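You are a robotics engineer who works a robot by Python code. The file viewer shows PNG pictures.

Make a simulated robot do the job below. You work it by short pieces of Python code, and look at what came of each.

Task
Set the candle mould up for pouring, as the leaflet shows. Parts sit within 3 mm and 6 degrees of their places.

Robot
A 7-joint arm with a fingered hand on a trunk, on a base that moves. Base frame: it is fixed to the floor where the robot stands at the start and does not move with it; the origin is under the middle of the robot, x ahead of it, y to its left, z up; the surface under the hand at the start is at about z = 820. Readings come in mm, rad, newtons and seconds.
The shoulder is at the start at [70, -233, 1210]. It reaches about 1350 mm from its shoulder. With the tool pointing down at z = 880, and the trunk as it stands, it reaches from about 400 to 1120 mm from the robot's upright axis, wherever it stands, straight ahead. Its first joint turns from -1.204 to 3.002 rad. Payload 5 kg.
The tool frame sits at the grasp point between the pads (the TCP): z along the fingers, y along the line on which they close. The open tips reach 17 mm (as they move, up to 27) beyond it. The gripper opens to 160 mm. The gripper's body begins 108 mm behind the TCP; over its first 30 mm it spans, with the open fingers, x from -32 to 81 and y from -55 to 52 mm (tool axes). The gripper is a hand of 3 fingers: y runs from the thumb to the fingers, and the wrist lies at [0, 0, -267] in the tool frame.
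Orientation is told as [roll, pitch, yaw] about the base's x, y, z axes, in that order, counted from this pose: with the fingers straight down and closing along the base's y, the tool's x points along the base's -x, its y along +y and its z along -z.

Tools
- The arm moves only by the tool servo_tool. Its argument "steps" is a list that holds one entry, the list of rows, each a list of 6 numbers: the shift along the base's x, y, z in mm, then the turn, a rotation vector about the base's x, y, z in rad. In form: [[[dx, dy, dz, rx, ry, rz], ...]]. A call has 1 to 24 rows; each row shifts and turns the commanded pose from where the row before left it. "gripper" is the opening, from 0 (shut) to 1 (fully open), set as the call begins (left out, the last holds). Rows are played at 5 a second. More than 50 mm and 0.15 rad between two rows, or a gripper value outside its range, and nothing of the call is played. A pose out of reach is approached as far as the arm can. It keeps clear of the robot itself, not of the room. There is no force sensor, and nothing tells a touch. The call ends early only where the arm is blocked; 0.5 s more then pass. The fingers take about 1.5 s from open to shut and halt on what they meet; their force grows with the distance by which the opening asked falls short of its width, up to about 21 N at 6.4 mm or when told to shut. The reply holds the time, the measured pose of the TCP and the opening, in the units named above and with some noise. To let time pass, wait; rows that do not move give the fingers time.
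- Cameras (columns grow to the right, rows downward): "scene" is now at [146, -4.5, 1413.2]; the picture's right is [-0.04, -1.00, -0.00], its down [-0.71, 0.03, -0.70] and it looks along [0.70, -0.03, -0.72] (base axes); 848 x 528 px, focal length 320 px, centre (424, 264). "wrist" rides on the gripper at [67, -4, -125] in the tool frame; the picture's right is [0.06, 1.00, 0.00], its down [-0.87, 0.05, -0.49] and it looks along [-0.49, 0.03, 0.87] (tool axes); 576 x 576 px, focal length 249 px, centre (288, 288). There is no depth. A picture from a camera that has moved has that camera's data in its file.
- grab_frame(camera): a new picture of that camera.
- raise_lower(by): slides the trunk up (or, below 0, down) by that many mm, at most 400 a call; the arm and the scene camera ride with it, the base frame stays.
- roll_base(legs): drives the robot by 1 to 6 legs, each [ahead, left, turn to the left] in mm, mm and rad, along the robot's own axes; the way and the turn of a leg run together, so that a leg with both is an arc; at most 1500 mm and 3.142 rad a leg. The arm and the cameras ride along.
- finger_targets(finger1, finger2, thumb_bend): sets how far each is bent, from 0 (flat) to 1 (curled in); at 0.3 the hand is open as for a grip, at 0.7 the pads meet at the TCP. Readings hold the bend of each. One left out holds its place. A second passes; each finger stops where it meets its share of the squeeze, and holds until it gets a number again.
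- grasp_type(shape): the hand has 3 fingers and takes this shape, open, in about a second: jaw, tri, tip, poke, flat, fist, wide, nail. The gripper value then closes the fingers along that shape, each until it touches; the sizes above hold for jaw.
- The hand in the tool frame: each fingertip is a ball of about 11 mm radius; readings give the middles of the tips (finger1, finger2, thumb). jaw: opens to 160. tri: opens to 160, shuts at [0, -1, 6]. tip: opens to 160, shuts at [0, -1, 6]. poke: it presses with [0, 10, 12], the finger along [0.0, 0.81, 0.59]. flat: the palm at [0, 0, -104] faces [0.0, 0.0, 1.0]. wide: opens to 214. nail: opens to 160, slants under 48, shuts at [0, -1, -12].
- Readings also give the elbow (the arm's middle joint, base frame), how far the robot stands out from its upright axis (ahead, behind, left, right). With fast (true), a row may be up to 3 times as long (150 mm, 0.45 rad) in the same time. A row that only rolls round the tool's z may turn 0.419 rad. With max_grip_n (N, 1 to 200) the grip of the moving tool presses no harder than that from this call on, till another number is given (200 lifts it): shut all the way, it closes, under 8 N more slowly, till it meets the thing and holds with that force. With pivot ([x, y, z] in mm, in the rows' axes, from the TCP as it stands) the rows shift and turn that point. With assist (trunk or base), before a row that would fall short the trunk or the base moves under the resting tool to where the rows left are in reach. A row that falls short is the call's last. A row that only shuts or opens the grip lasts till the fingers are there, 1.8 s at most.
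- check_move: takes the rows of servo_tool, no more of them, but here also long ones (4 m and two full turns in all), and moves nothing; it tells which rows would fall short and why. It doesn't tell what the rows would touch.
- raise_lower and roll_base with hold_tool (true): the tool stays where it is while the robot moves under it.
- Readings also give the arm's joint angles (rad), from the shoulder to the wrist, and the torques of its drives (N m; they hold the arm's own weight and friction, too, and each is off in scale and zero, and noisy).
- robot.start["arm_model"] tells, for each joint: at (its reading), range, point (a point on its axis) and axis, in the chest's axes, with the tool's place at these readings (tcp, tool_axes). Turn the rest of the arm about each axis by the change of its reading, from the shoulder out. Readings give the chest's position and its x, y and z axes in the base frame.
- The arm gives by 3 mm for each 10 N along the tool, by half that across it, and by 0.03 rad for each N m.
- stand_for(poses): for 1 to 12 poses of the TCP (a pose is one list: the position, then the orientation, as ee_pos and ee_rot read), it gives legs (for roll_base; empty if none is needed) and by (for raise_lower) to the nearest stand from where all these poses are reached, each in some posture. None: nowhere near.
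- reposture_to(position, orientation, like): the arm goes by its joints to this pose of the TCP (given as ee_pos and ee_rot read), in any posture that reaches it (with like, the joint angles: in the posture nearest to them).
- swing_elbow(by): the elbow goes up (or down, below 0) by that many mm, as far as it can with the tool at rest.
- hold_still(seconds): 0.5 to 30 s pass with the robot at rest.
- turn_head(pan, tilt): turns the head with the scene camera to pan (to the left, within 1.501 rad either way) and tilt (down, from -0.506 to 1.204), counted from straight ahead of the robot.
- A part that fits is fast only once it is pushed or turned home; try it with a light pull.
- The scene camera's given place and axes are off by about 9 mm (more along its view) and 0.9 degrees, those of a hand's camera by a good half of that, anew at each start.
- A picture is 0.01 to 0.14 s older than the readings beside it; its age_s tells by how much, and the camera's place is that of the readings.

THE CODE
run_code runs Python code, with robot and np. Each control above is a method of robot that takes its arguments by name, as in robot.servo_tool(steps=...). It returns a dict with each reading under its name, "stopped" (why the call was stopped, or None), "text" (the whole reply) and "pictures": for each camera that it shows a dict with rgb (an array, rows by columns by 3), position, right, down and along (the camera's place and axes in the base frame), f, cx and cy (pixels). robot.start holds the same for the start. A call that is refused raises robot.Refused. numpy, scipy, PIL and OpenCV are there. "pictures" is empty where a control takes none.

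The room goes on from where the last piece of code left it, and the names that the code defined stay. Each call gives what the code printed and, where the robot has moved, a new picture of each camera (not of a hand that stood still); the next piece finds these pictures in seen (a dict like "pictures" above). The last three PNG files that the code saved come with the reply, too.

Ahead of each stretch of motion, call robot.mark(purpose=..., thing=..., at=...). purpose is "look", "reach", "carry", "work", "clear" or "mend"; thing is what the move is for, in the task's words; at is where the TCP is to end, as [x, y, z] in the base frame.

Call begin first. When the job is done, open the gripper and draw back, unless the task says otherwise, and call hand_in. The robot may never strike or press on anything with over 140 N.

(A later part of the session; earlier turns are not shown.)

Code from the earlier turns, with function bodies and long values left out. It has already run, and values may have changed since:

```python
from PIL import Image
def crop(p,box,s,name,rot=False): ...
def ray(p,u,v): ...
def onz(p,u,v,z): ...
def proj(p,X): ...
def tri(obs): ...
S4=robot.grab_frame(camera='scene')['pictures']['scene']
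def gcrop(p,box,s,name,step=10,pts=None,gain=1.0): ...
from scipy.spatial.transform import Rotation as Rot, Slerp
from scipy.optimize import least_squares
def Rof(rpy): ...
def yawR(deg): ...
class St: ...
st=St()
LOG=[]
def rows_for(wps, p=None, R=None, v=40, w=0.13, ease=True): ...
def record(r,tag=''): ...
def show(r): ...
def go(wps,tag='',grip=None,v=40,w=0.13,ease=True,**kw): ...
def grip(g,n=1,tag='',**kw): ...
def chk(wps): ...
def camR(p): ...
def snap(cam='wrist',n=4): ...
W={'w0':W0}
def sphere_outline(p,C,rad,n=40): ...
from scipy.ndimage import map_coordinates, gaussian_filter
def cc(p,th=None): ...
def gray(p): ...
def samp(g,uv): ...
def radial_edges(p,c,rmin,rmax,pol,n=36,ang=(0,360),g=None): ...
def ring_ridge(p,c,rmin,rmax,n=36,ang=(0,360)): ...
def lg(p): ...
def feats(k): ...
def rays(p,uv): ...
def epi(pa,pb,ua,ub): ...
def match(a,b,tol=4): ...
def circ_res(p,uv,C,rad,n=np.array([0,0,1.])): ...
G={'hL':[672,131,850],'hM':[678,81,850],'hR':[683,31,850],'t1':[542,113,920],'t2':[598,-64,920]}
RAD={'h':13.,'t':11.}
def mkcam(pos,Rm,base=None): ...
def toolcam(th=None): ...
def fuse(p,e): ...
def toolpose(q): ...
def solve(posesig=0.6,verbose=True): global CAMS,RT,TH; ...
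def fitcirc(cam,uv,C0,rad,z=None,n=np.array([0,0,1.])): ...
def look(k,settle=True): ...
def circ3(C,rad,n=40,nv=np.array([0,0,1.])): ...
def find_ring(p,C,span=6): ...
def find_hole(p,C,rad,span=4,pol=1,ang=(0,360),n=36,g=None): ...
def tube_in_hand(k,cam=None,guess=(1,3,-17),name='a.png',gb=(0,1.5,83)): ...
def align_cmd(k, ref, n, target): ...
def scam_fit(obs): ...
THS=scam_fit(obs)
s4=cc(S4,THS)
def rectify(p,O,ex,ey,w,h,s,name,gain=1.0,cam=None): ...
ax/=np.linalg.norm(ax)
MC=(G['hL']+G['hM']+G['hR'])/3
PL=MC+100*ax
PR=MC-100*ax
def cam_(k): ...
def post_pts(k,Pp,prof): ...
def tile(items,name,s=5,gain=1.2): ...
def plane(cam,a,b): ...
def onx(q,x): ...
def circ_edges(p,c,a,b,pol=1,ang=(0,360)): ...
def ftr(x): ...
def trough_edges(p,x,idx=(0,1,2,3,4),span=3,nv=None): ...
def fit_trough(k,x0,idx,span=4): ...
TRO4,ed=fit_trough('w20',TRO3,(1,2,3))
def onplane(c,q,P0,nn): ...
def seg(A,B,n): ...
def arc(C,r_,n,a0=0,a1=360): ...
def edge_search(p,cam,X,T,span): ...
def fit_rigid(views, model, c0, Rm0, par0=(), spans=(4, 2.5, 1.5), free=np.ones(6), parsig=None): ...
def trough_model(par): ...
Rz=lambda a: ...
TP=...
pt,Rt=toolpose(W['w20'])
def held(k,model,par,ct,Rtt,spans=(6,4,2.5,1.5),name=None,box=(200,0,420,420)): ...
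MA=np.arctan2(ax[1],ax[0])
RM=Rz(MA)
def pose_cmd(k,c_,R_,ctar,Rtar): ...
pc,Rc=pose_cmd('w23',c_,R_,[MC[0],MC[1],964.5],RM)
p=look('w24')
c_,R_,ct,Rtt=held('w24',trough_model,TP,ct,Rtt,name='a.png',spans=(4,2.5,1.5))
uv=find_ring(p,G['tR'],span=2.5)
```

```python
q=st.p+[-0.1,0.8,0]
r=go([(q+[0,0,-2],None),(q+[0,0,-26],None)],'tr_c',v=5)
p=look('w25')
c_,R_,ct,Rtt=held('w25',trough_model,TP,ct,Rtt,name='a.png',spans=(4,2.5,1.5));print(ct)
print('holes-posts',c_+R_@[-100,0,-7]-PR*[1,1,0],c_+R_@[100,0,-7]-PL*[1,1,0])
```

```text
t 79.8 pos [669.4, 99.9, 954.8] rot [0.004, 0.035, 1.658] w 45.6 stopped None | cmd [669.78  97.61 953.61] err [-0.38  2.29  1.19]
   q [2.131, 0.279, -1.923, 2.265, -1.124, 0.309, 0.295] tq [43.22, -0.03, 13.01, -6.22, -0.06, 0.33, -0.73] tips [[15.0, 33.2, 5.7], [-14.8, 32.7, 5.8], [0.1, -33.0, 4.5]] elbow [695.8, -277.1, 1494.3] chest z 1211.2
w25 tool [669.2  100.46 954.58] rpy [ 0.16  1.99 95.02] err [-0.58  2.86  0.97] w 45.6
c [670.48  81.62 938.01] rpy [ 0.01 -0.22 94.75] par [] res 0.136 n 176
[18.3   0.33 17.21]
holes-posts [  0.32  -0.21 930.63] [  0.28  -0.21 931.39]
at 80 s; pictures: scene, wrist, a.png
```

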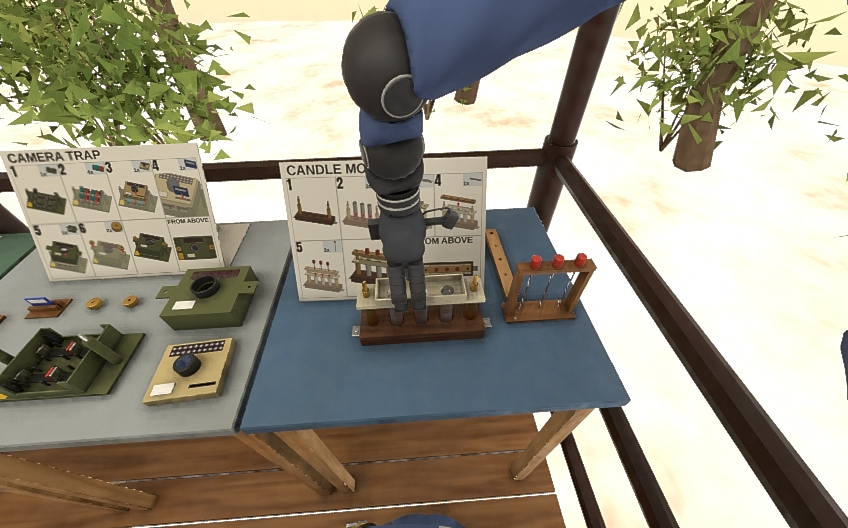

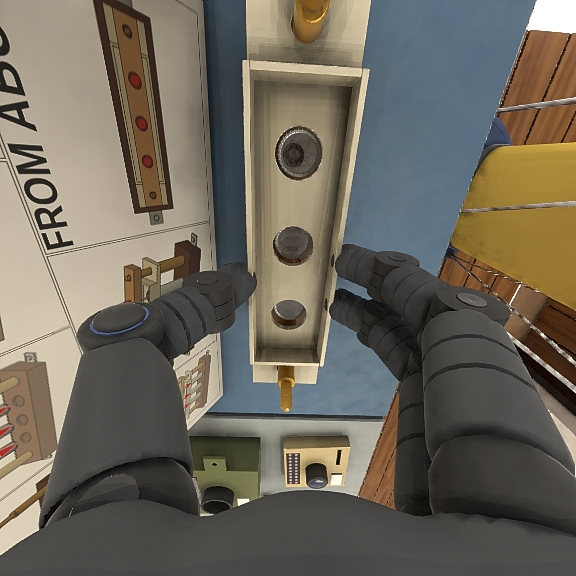

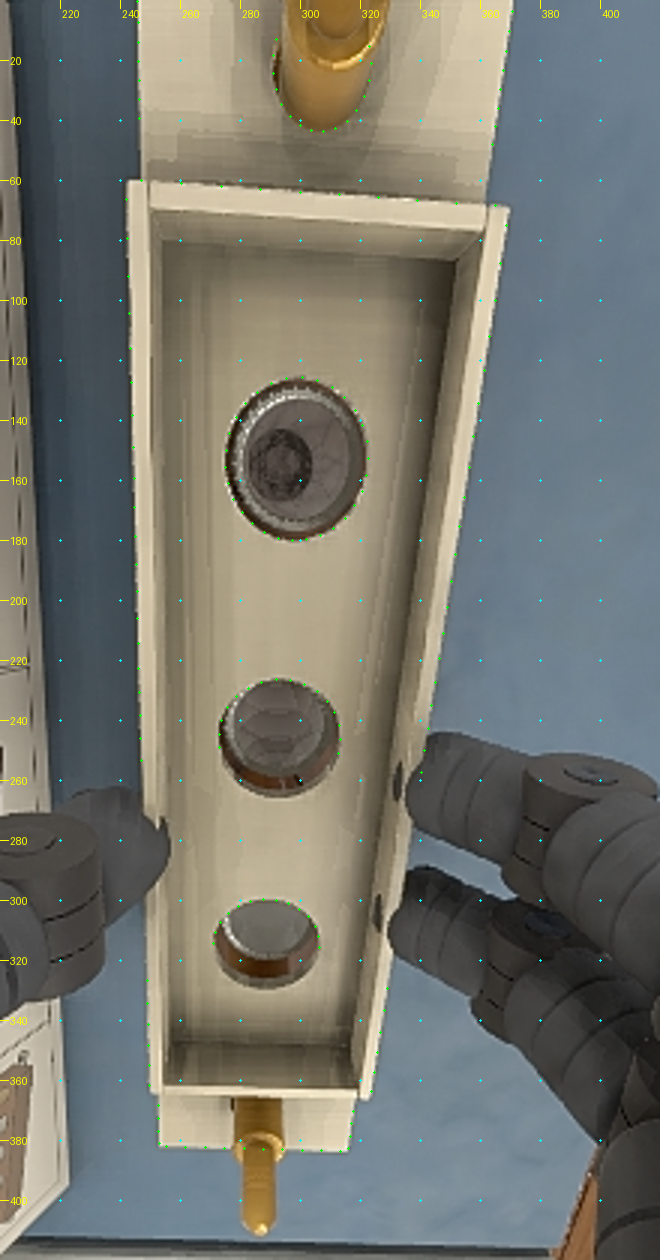

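```python
r=go([(st.p+[0,0,-12.5],None)],'tr_d',v=4)
p=look('w26')
c_,R_,ct,Rtt=held('w26',trough_model,TP,ct,Rtt,name='a.png',spans=(4,2.5,1.5));print(ct)
print('holes-posts',c_+R_@[-100,0,-7]-PR*[1,1,0],c_+R_@[100,0,-7]-PL*[1,1,0])
```

```text
t 81.4 pos [669.0, 101.0, 943.7] rot [0.004, 0.035, 1.658] w 45.0 stopped None | cmd [669.78  97.61 941.11] err [-0.78  3.39  2.59]
   q [2.115, 0.276, -1.93, 2.267, -1.122, 0.286, 0.297] tq [40.23, -0.17, 10.97, -5.43, 0.04, 0.36, -0.69] tips [[14.7, 31.7, 6.1], [-14.8, 32.7, 5.8], [0.1, -33.0, 4.5]] elbow [698.4, -273.4, 1484.6] chest z 1211.4
w26 tool [669.34 101.54 944.49] rpy [ 0.11  1.97 95.02] err [-0.44  3.94  3.39] w 44.6
c [670.7   82.66 928.15] rpy [-0.01  0.01 94.84] par [] res 0.183 n 175
[18.36  0.26 16.99]
holes-posts [  0.72   0.82 921.17] [  0.35   0.78 921.13]
at 82 s; pictures: scene, wrist, a.png
```

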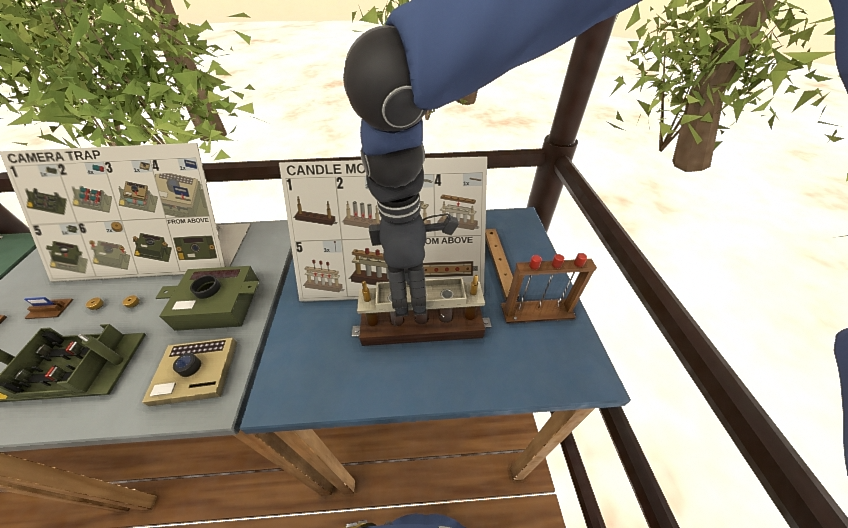

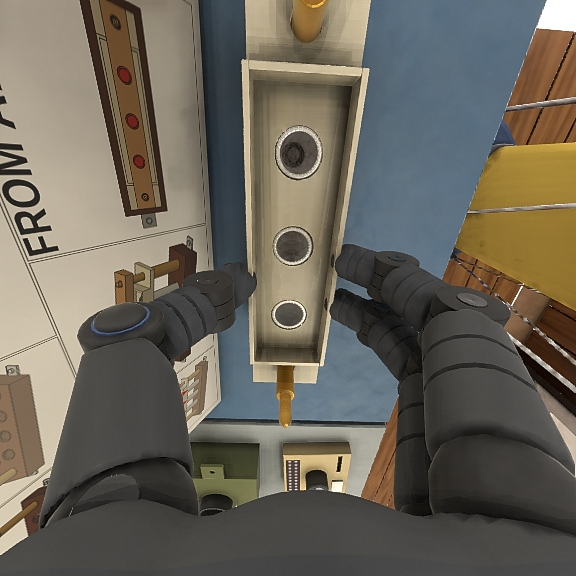

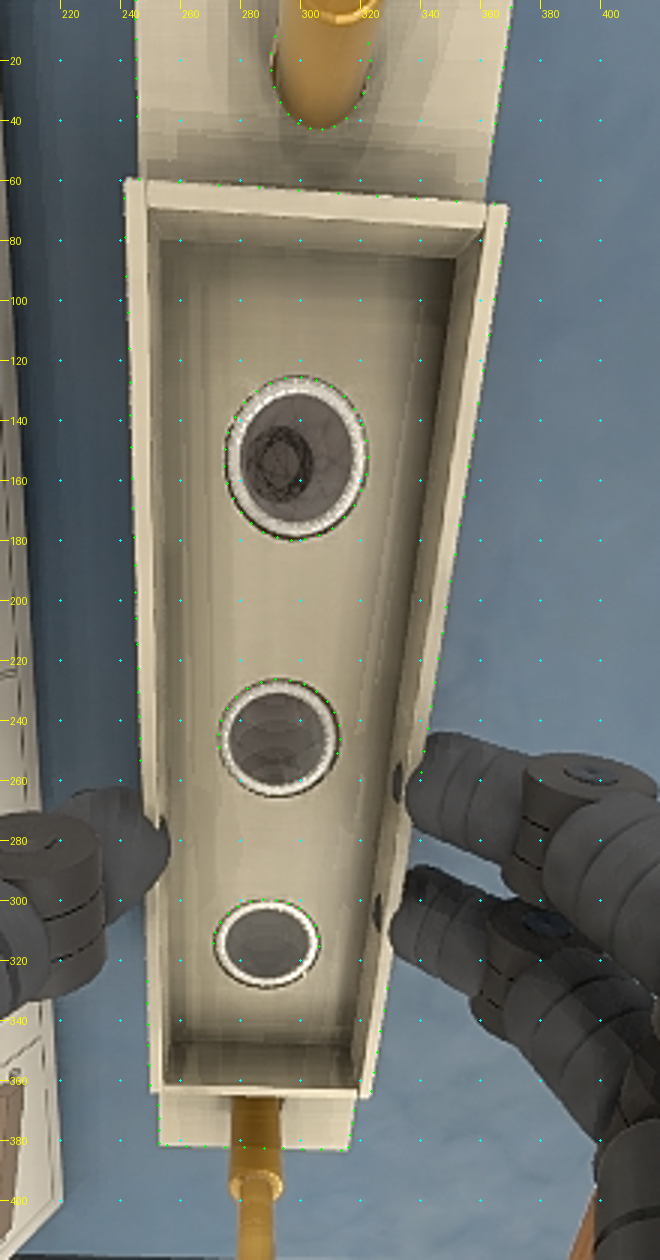

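```python
def bar_model(par,side=None):
    L,Wd,r1,r2=par
    m=[seg((-L+2,s_*Wd,0),(L-2,s_*Wd,0),40) for s_ in(1,-1)]+[seg((s_*L,-Wd+2,0),(s_*L,Wd-2,0),8) for s_ in(1,-1)]
    m+=[arc((s_*100,0,0),r1,16) for s_ in(1,-1)]
    return m
cb,Rb_,BP,X=fit_rigid([(W['w15'],CAMS['w15'])],bar_model,[860,-109.5,834],Rz(np.radians(5.3)),par0=(117,15,4.6,2),free=np.array([1,1,1,0,0,1.]),spans=(2.5,1.5))
gcrop(W['w15'],(70,20,330,130),5,'a.png',pts=proj(CAMS['w15'],X))
c8=CAMS['w8']
print([onz(c8,*q,834) for q in [(112,111),(122,154)]],[onz(c8,*q,822) for q in [(121.3,112.5),(130,153.3)]])
print('tri',tri([(c8,112,111),(CAMS['w15'],268.5,39)]),tri([(c8,122,154),(CAMS['w15'],269,69.5)]))
gcrop(W['w8'],(80,100,145,165),10,'b.png',step=5)
# hand silhouette at the start, plane x = tcp
e=LOG[0];gcrop(S4,(140,0,330,190),5,'c.png',gain=1.6)
```

```text
c [ 859.57 -110.02  832.99] rpy [0.   0.   5.42] par [117.59  15.14   5.18   2.  ] res 0.113 n 138
[array([ 744.57, -136.27,  834.  ]), array([ 742.07, -106.17,  834.  ])] [array([ 743.99, -136.56,  822.  ]), array([ 741.68, -106.53,  822.  ])]
tri (array([ 744.07, -135.79,  834.32]), [array([0.5, 0.8]), array([-0.2, -0.6])]) (array([ 741.46, -105.86,  834.58]), [array([0.4, 0.5]), array([-0.2, -0.4])])
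at 82 s; pictures: a.png, b.png, c.png
```

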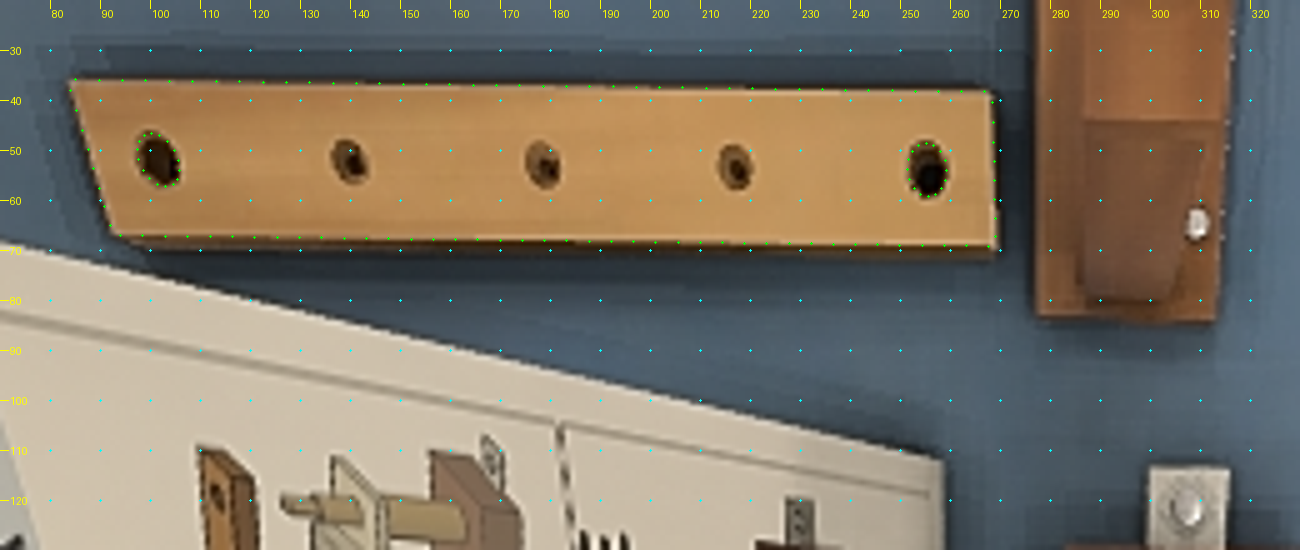

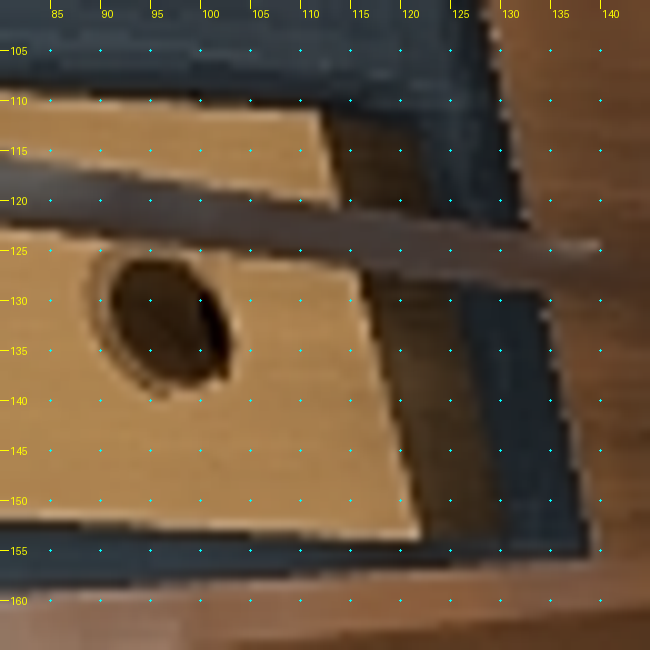

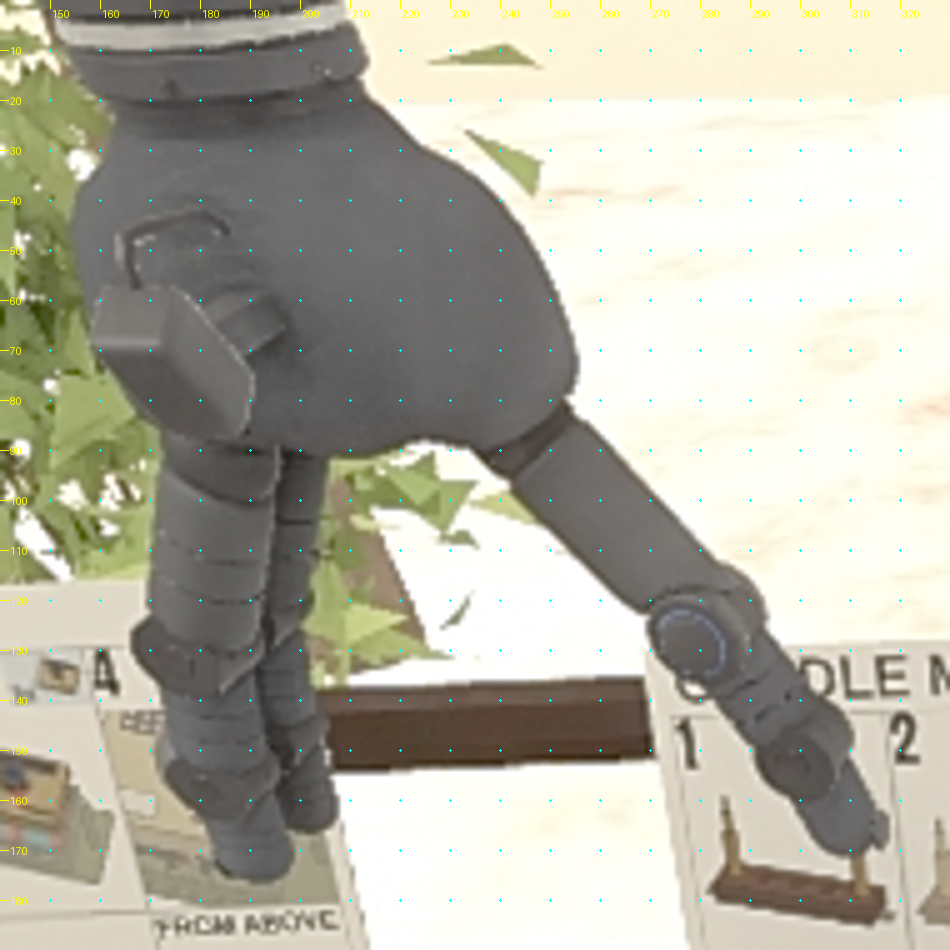

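```python
ab=Rb_[:,0];YB=yawR(185.4)
gb=cb+ab*15;print(gb)
chk([((672,98,1020),None),((720,-20,1035),yawR(125)),((800,-135,1030),yawR(165)),((876,-150,985),YB),((876,-150,900),None),((875,-109,862),None),((875,-109,838),None)])
```

```text
[ 874.5  -108.61  832.99]
every row is in reach
fingertips at the last pose, as now bent (base frame): [[892.0, -137.0, 832.0], [862.0, -139.0, 832.0], [871.0, -73.0, 835.0]]
at 82 s; pictures: scene, wrist
```

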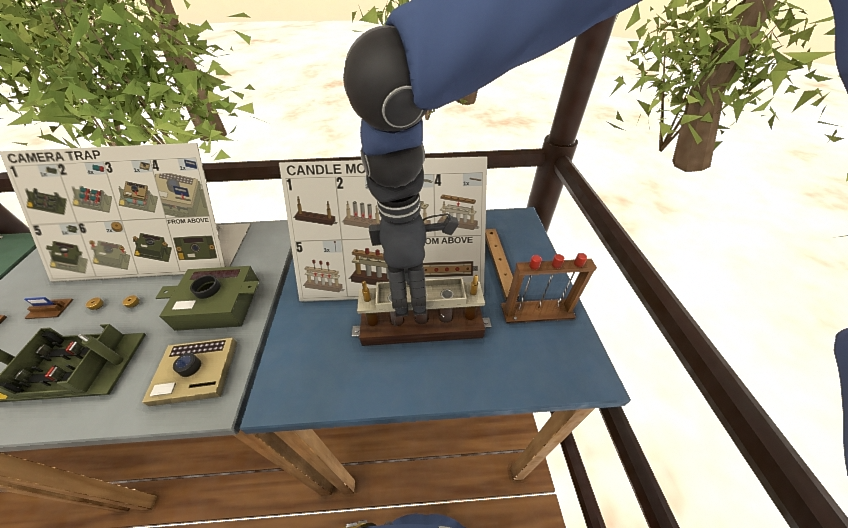

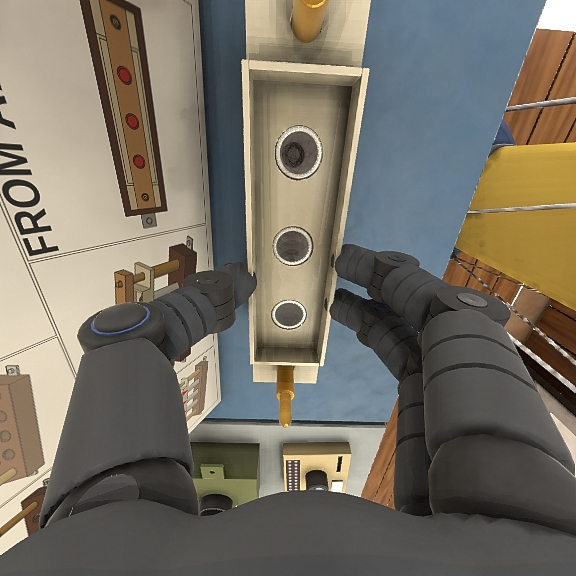

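```python
robot.mark(purpose="clear",thing="pouring trough",at=[672,98,1015])
r=grip(0.41,n=1)
r=go([(st.p+[0,0,40],None),((674,90,1020),yawR(97))],'up4',v=40)
p=look('w27')
robot.mark(purpose="reach",thing="wick bar",at=[874.5,-108.6,839])
r=go([((715,-20,1040),yawR(125)),((790,-140,1035),yawR(165))],'in5',grip=0.29,v=42,w=0.14)
p=look('w28')
r=go([((860,-152,1010),YB),((876,-152,960),None),((876,-150,895),None)],'in5b',v=40,w=0.14)
p=look('w29')
Image.fromarray(W['w27']['rgb']).save('a.png');Image.fromarray(W['w28']['rgb']).save('b.png')
```

```text
t 83.1 pos [668.4, 99.0, 942.7] rot [0.004, 0.037, 1.66] w 65.4 stopped None | cmd [669.78  97.61 941.11] err [-1.38  1.39  1.59]
   q [2.112, 0.274, -1.932, 2.267, -1.122, 0.284, 0.297] tq [42.13, -0.17, 12.05, -5.57, -0.03, 0.49, -0.65] tips [[14.5, 43.1, 6.1], [-15.1, 43.1, 5.7], [0.2, -44.3, 4.7]] elbow [701.8, -274.2, 1481.5] chest z 1211.2
t 84.8 pos [673.8, 91.6, 1021.5] rot [-0.003, 0.0, 1.69] w 65.2 stopped None | cmd [ 674.   90. 1020.] err [-0.2  1.6  1.5]
   q [2.217, 0.351, -1.868, 2.264, -1.134, 0.417, 0.227] tq [40.61, -0.62, 11.38, -7.57, 0.05, 0.39, -0.56] tips [[14.5, 43.1, 6.1], [-15.1, 43.1, 5.7], [0.2, -44.3, 4.7]] elbow [662.7, -315.7, 1525.6] chest z 1209.5
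w27 tool [ 673.89   92.85 1020.98] rpy [-0.22 -0.03 96.9 ] err [-0.11  2.85  0.98] w 65.2
t 88.4 pos [789.5, -137.5, 1035.9] rot [-0.002, -0.006, 2.878] w 45.1 stopped None | cmd [ 790. -140. 1035.] err [-0.5  2.5  0.9]
   q [2.33, 0.696, -2.152, 2.135, -1.223, 0.445, -1.529] tq [39.87, -13.99, 13.54, -7.31, 0.0, 0.48, -0.63] tips [[14.8, 32.4, 6.7], [-15.7, 34.5, 6.9], [-0.8, -36.2, 4.8]] elbow [565.5, -493.7, 1505.6] chest z 1211.0
w28 tool [ 788.37 -137.08 1035.81] rpy [ -0.09  -0.31 164.91] err [-1.63  2.92  0.81] w 45.1
t 90.7 pos [875.5, -147.7, 894.0] rot [-0.008, -0.001, -3.046] w 45.1 stopped None | cmd [ 876. -150.  895.] err [-0.5  2.3 -1. ]
   q [2.086, 0.644, -2.215, 1.946, -1.129, 0.264, -2.007] tq [47.49, -9.68, 14.84, -4.7, 0.07, 0.37, -0.61] tips [[14.8, 32.4, 6.7], [-15.7, 34.5, 6.9], [-0.8, -36.2, 4.8]] elbow [638.6, -468.9, 1419.8] chest z 1210.1
w29 tool [ 874.68 -146.52  895.12] rpy [  -0.44    0.01 -174.6 ] err [-1.32  3.48  0.12] w 45.1
at 91 s; pictures: scene, wrist, a.png, b.png
```

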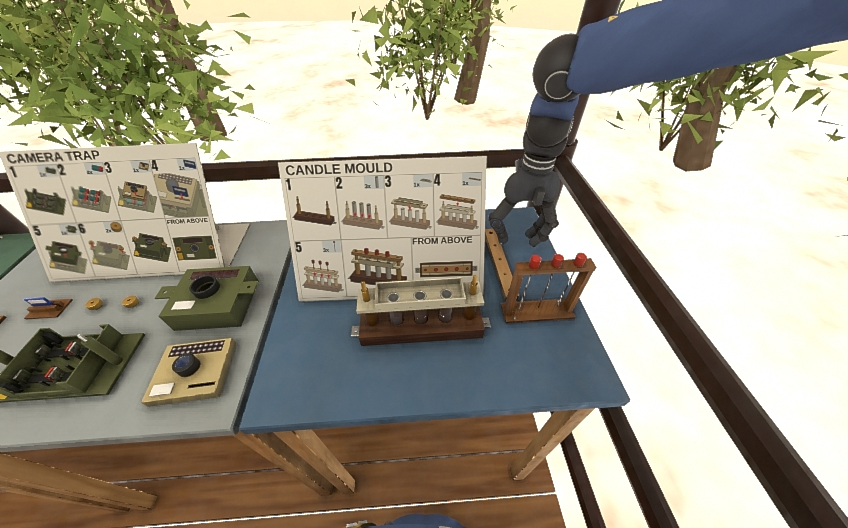

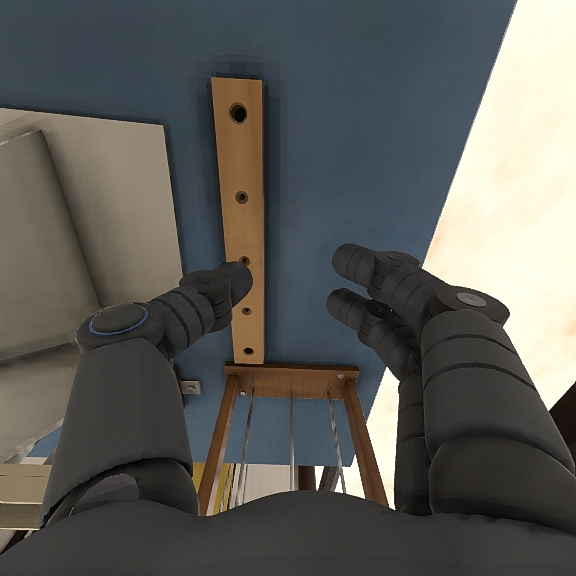

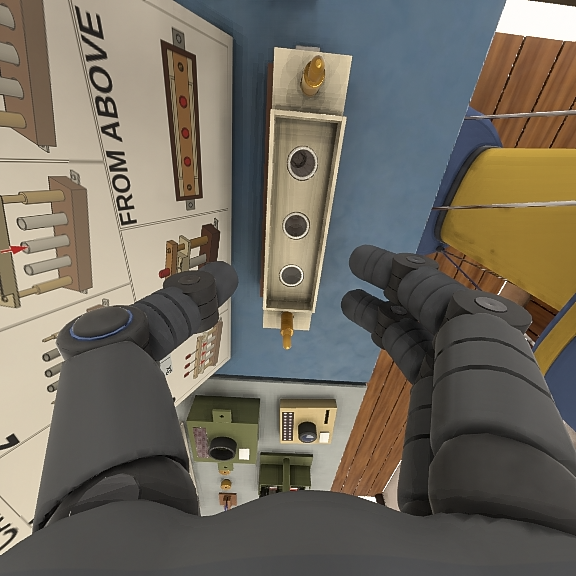

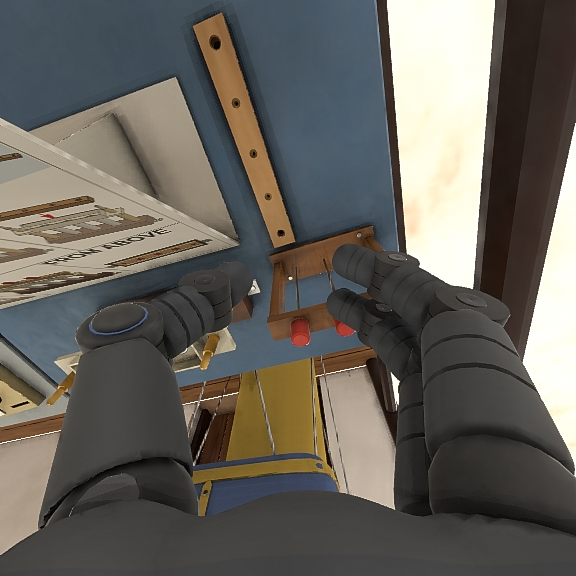

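```python
s6=cc(seen['scene'],THS)
gcrop(seen['scene'],(440,20,620,260),5,'a.png',gain=1.5)
def bar_model2(par):
    L,Wd,r1,r2=par
    m=[seg((30,s_*Wd,0),(L-2,s_*Wd,0),30) for s_ in(1,-1)]+[seg((-L+2,s_*Wd,0),(-45,s_*Wd,0),16) for s_ in(1,-1)]+[seg((s_*L,-Wd+2,0),(s_*L,Wd-2,0),8) for s_ in(1,-1)]
    m+=[arc((s_*100,0,0),r1,16) for s_ in(1,-1)]+[arc((50,0,0),r2,16)]
    return m
for k in('w28','w29'):
    cb,Rb_,BP,X=fit_rigid([(W[k],cc(W[k]))],bar_model2,[859.6,-110,833.5],Rz(np.radians(5.4)),par0=(117.5,15.1,5.5,4.3),free=np.array([1,1,1,0,0,1.]),spans=(4,2.5,1.5))
gcrop(W['w29'],(190,60,290,380),4,'b.png',pts=proj(cc(W['w29']),X))
```

```text
c [ 859.08 -111.    834.99] rpy [0.   0.   5.44] par [116.75  15.35   5.28   4.57] res 0.105 n 166
c [ 859.2  -110.66  834.39] rpy [0.   0.   5.55] par [116.98  15.09   5.71   4.61] res 0.156 n 166
at 91 s; pictures: a.png, b.png
```

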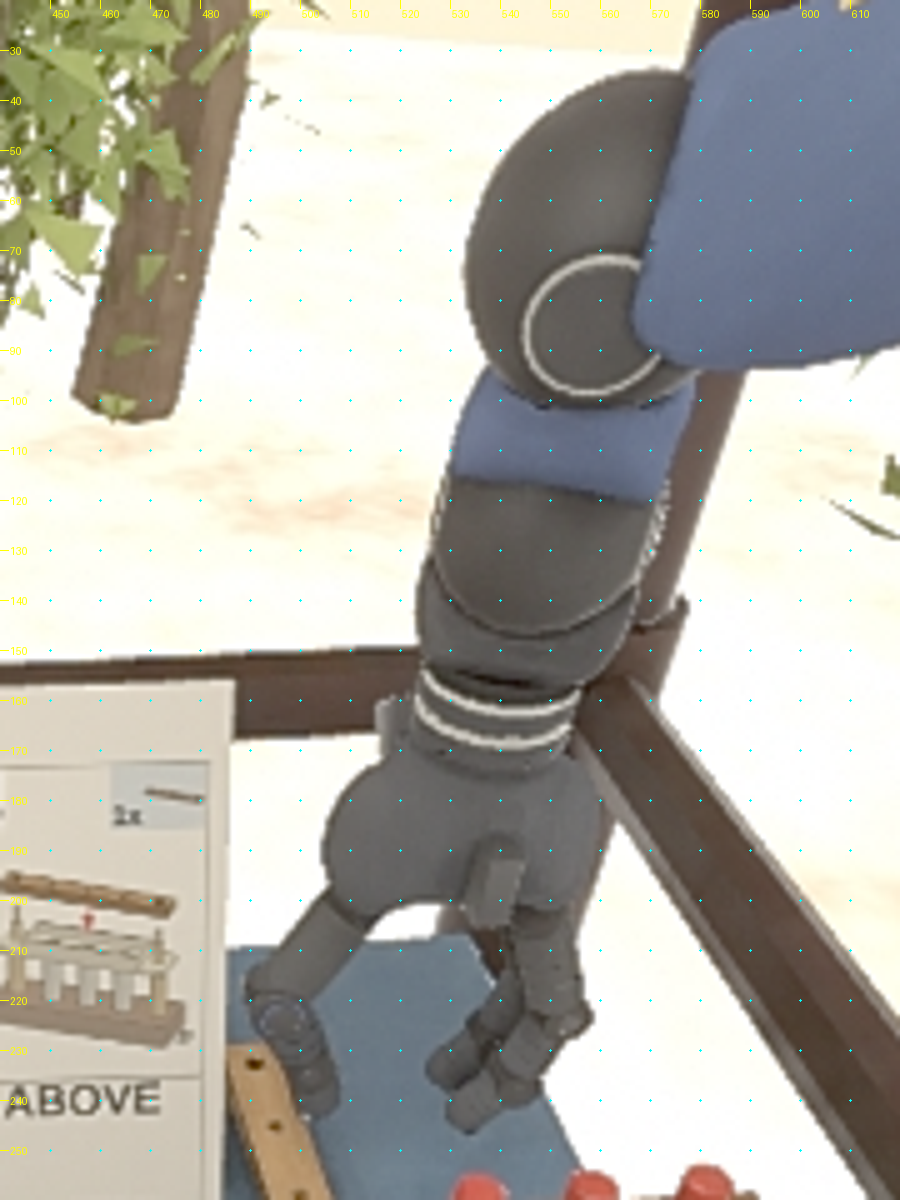

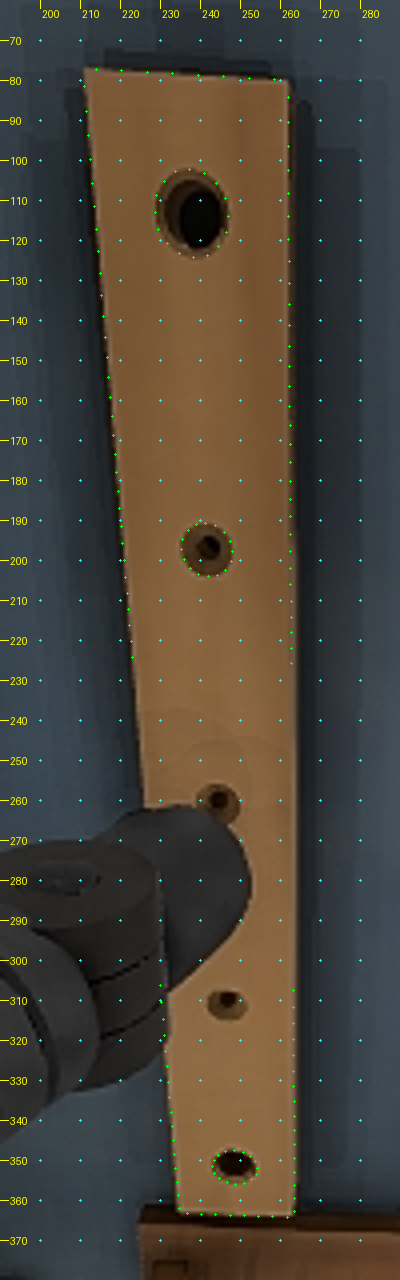

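```python
pt,Rt=toolpose(W['w29'])
print('tcp proj',proj(s6,pt))
for q in [(489,217),(504.5,190),(512,176),(523,160),(523,143),(528,117),(533,75)]:
    X=onplane(s6,q,pt,np.array([1,0,0.]));print(q,X-pt)
print('leaf TR',tri([(s6,487,156),(s4,447.5,125.5)]),onz(s6,487,156,1086))
```

```text
tcp proj [518.45 237.14]
(489, 217) [ 0.   77.95 60.33]
(504.5, 190) [  0.    55.14 131.29]
(512, 176) [  0.    45.64 164.22]
(523, 160) [  0.    30.9  199.06]
(523, 143) [  0.    38.07 233.28]
(528, 117) [  0.    39.28 280.61]
(533, 75) [ -0.    45.87 346.59]
leaf TR (array([ 909.18,  -50.76, 1083.28]), [array([-0.4,  0.6]), array([ 0.4, -0.5])]) [ 906.42  -50.99 1086.  ]
at 91 s; pictures: none, as the robot has not moved
```

```python
ab=Rb_[:,0];gb=cb+ab*14;err=toolpose(W['w29'])[0]-st.p
Yb=Rot.from_rotvec([-0.004,0,0]).as_matrix()@yawR(185.5)
r=go([((875.5,-137,868),Yb),((gb[0]-err[0],gb[1]-err[1],859),None)],'in5c',v=22)
p=look('w30')
def bar_model3(par):
    L,Wd,r1,r2=par
    m=[seg((25,s_*Wd,0),(100,s_*Wd,0),30) for s_ in(1,-1)]+[seg((-L+2,s_*Wd,0),(-45,s_*Wd,0),16) for s_ in(1,-1)]+[seg((s_*L,-Wd+2,0),(s_*L,Wd-2,0),8) for s_ in(1,-1)]
    m+=[arc((s_*100,0,0),r1,16) for s_ in(1,-1)]+[arc((x,0,0),r2,12) for x in(50,0,-50)]
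    return m
cb,Rb_,BP,X=fit_rigid([(p,cc(p))],bar_model3,cb,Rb_,par0=(117,15.05,5.7,4.6),free=np.array([1,1,1,0,0,1.]),spans=(4,2.5,1.5))
pt,Rt=toolpose(p);print(Rt.T@(cb-pt))
gcrop(p,(200,0,400,420),3,'a.png',step=20,pts=proj(cc(p),X))
```

```text
t 92.5 pos [871.6, -110.2, 858.0] rot [0.003, -0.002, -3.047] w 45.1 stopped None | cmd [ 874.45 -112.79  859.  ] err [-2.85  2.59 -1.  ]
   q [2.019, 0.586, -2.196, 1.939, -1.107, 0.215, -1.948] tq [48.15, -7.43, 14.79, -3.93, 0.12, 0.48, -0.67] tips [[14.8, 32.4, 6.7], [-15.7, 34.5, 6.9], [-0.8, -36.2, 4.8]] elbow [669.5, -441.3, 1400.6] chest z 1210.0
w30 tool [ 871.78 -109.83  859.32] rpy [   0.05   -0.07 -174.56] err [-2.68  2.96  0.32] w 45.1
c [ 858.95 -110.02  834.99] rpy [0.   0.   5.42] par [116.3   14.98   5.13   4.53] res 0.123 n 186
[-12.76  -1.05  24.34]
at 93 s; pictures: scene, wrist, a.png
```

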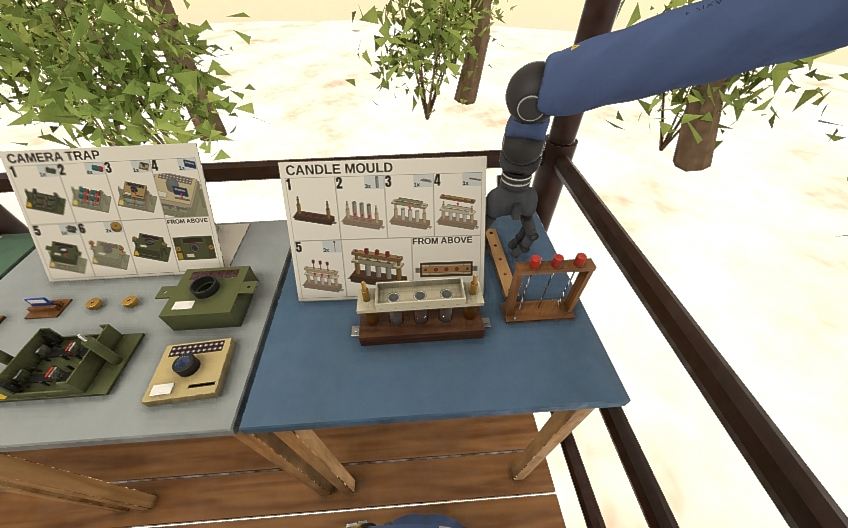

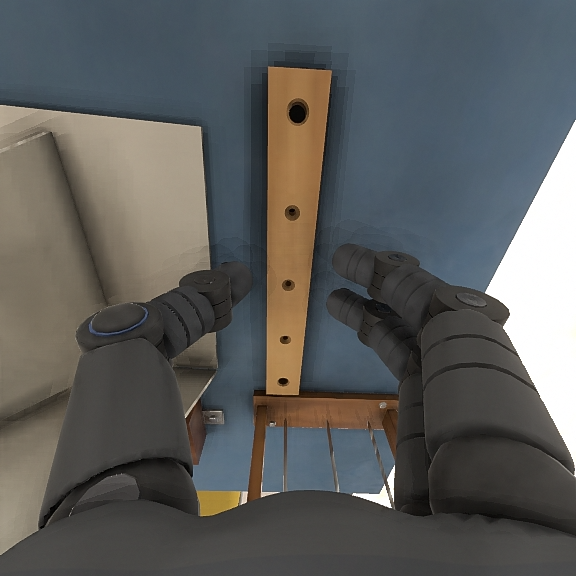

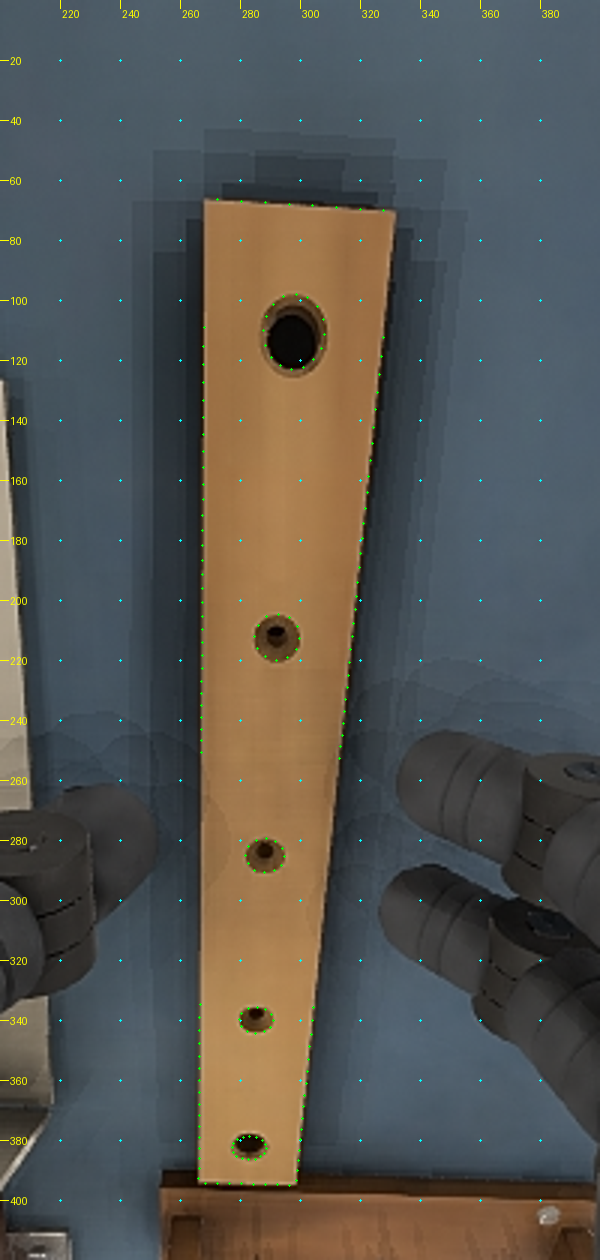

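```python
r=go([(st.p+[0,0.5,-13],None),(st.p+[0,0.5,-22],None)],'down6',v=8)
r=grip(0.0,max_grip_n=16)
p=look('w31')
gcrop(p,(220,200,380,360),7,'a.png',step=20,gain=1.6)
```

```text
t 94.2 pos [872.4, -109.7, 838.6] rot [0.005, 0.0, -3.047] w 45.3 stopped None | cmd [ 874.45 -112.29  837.  ] err [-2.05  2.59  1.6 ]
   q [2.0, 0.576, -2.213, 1.934, -1.084, 0.192, -1.946] tq [44.53, -6.75, 13.41, -2.11, 0.23, 0.94, -0.57] tips [[14.8, 32.4, 6.7], [-15.7, 34.5, 6.9], [-0.8, -36.2, 4.8]] elbow [674.9, -435.9, 1391.9] chest z 1209.4
t 95.1 pos [872.1, -109.6, 839.0] rot [0.003, -0.002, -3.047] w 23.4 stopped None | cmd [ 874.45 -112.29  837.  ] err [-2.35  2.69  2.  ]
   q [2.0, 0.576, -2.213, 1.934, -1.084, 0.194, -1.946] tq [47.05, -7.02, 13.77, -2.91, 0.19, 0.63, -0.71] tips [[13.8, 22.4, 7.5], [-15.0, 22.9, 7.4], [-0.3, -24.4, 5.3]] elbow [674.8, -437.4, 1390.1] chest z 1209.4
w31 tool [ 872.87 -108.65  837.9 ] rpy [   0.02   -0.1  -174.53] err [-1.59  3.64  0.9 ] w 22.0
at 96 s; pictures: scene, wrist, a.png
```

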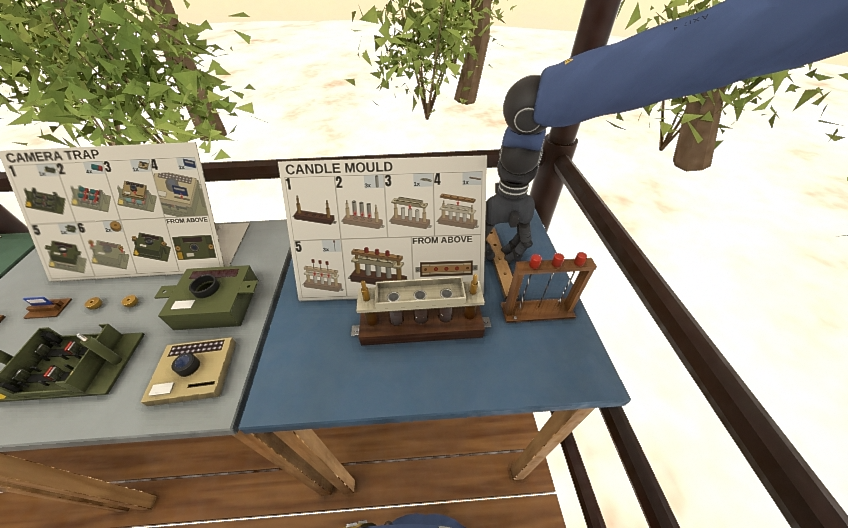

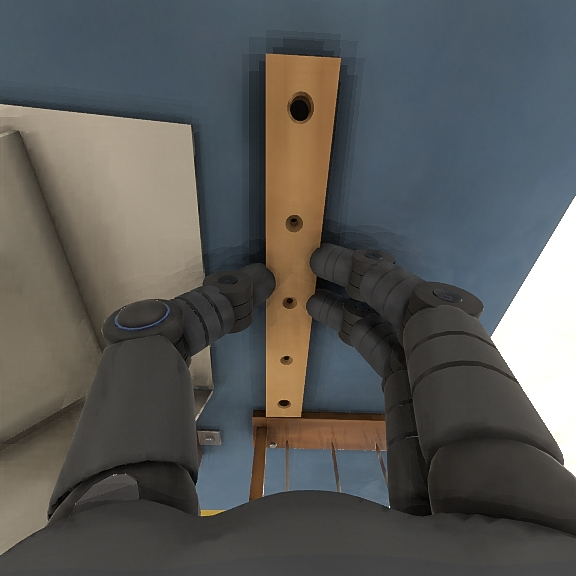

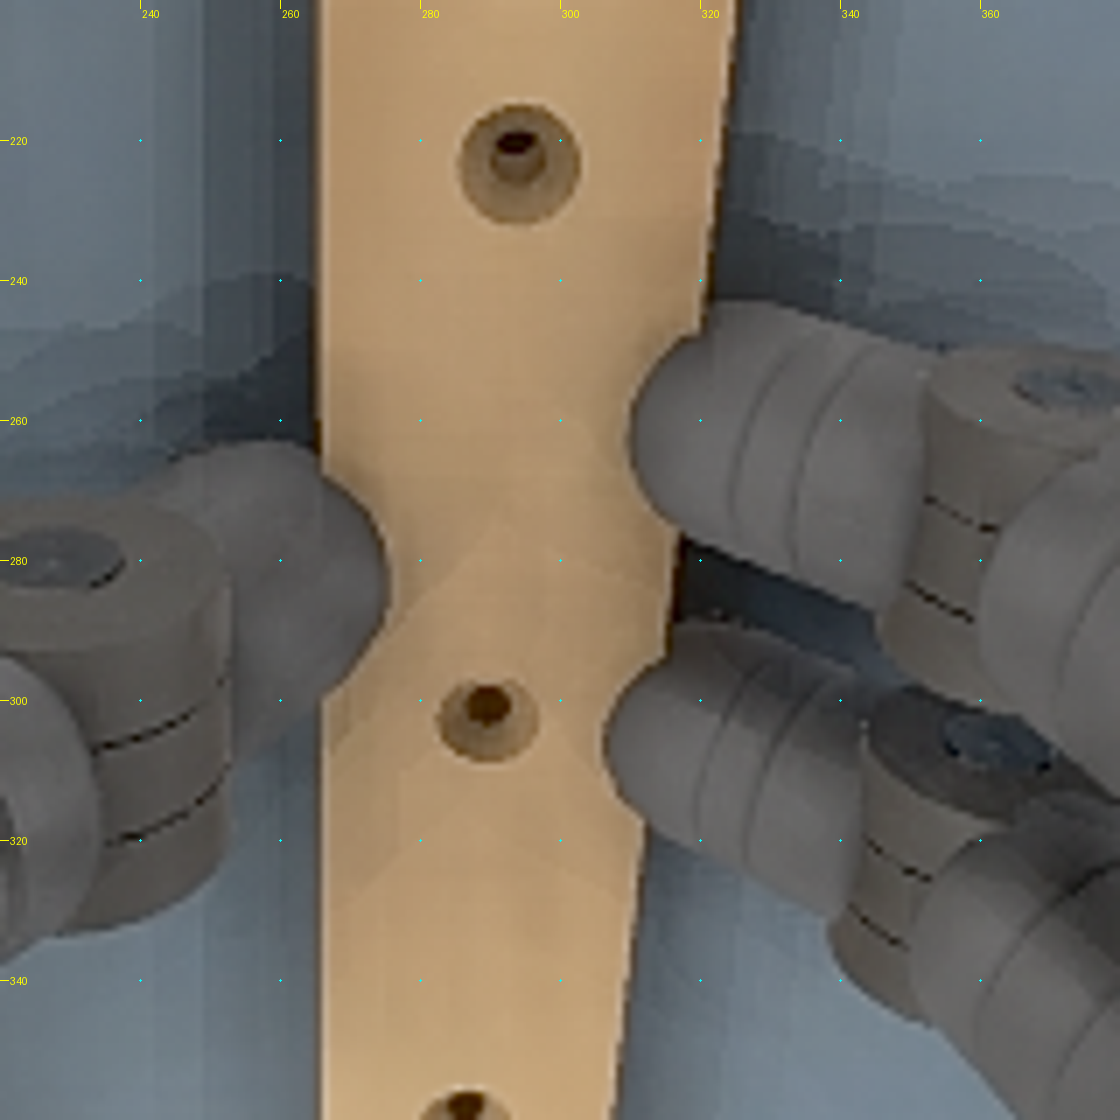

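```python
pt,Rt=toolpose(W['w31']);BP=np.array([116.8,15.03,5.75,4.6])
def bar_model4(par):
    L,Wd,r1,r2=par
    m=[seg((40,s_*Wd,0),(113,s_*Wd,0),30) for s_ in(1,-1)]+[seg((-L+2,s_*Wd,0),(-35,s_*Wd,0),20) for s_ in(1,-1)]+[seg((s_*L,-Wd+2,0),(s_*L,Wd-2,0),10) for s_ in(1,-1)]
    m+=[arc((x,0,0),r2,12) for x in(50,0,-50)]
    return m
cb,Rb_,BP,X=fit_rigid([(W['w31'],cc(W['w31']))],bar_model4,cb,Rb_,par0=BP,free=np.array([1,1,1,0,0,1.]),spans=(4,2.5,1.5))
bt,Rbt=Rt.T@(cb-pt),Rt.T@Rb_;print(bt)
robot.mark(purpose="carry",thing="wick bar",at=[671,68,971])
r=go([(st.p+[1,-1,10],None),(st.p+[10,-25,24],None),(st.p+[14,-40,50],None)],'lift6',v=14)
p=look('w32')
cb,Rb_,bt,Rbt=held('w32',bar_model4,BP,bt,Rbt,name='a.png',box=(200,0,400,440));print(bt)
```

```text
c [ 858.96 -109.63  834.32] rpy [0.   0.   5.67] par [116.97  15.01   5.75   4.6 ] res 0.09 n 166
[-13.93  -0.35   3.6 ]
t 97.1 pos [887.6, -149.6, 888.7] rot [0.001, -0.002, -3.047] w 21.9 stopped None | cmd [ 888.45 -152.29  887.  ] err [-0.85  2.69  1.7 ]
   q [2.032, 0.656, -2.155, 1.909, -1.182, 0.241, -2.04] tq [47.43, -10.33, 15.22, -4.66, -0.02, 0.35, -0.57] tips [[15.4, 19.2, 5.7], [-15.6, 19.5, 5.7], [0.2, -22.2, 3.7]] elbow [647.4, -472.8, 1402.1] chest z 1210.2
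w32 tool [ 886.85 -148.92  887.87] rpy [   0.05   -0.12 -174.48] err [-1.61  3.37  0.87] w 21.9
c [ 872.94 -149.89  884.08] rpy [ 0.46 -0.26  5.73] par [] res 0.098 n 162
[-13.93  -0.37   3.82]
at 98 s; pictures: scene, wrist, a.png
```

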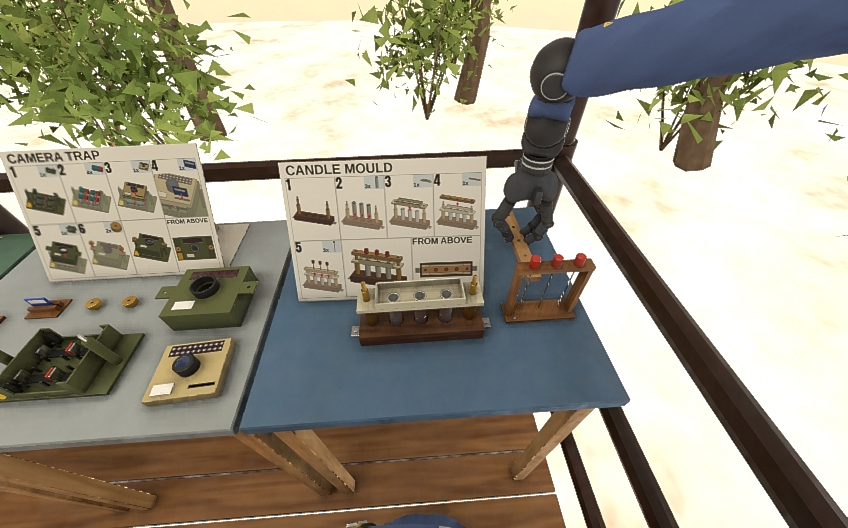

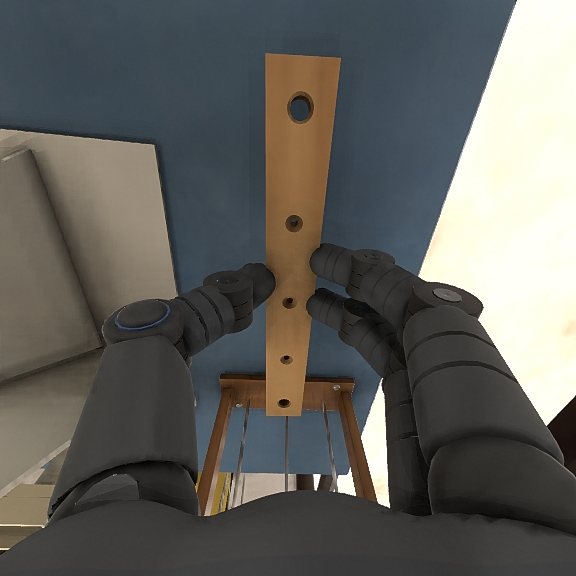

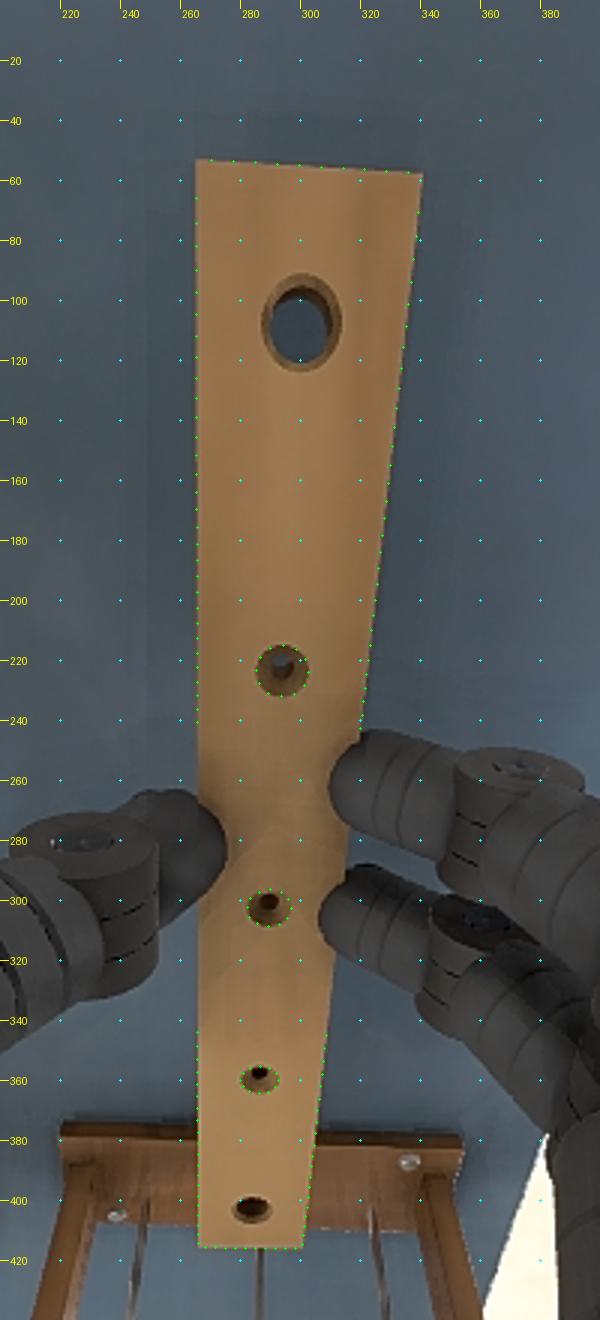

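```python
Y=yawR(94.6)
r=go([((888,-153,990),None),((870,-152,1035),yawR(183)),((790,-135,1042),yawR(160)),((725,-50,1042),yawR(125)),((680,45,1030),yawR(98)),((672,65,1012),Y),((672,65,1000),Y)],'carry6',v=32,w=0.11)
p=look('w33')
cb,Rb_,bt,Rbt=held('w33',bar_model4,BP,bt,Rbt,name='a.png',box=(200,0,400,440));print(bt)
print('holes-posts',cb+Rb_@[100,0,-12]-PR*[1,1,0],cb+Rb_@[-100,0,-12]-PL*[1,1,0])
```

```text
t 102.3 pos [671.0, 67.3, 1000.5] rot [-0.006, -0.003, 1.648] w 21.9 stopped None | cmd [ 672.   65. 1000.] err [-1.   2.3  0.5]
   q [2.197, 0.393, -1.895, 2.304, -1.131, 0.374, 0.253] tq [40.09, -3.22, 11.98, -6.68, 0.13, 0.47, -0.65] tips [[15.4, 19.2, 5.7], [-15.6, 19.5, 5.7], [0.2, -22.2, 3.7]] elbow [665.5, -339.1, 1509.0] chest z 1208.8
w33 tool [ 672.6    67.07 1000.56] rpy [-0.23 -0.23 94.64] err [0.6  2.07 0.56] w 21.9
c [671.96  80.97 996.83] rpy [  0.58  -0.21 -85.1 ] par [] res 0.11 n 162
[-13.89  -0.48   3.79]
holes-posts [  2.2   -0.9  985.19] [  1.64  -0.94 984.47]
at 103 s; pictures: scene, wrist, a.png
```

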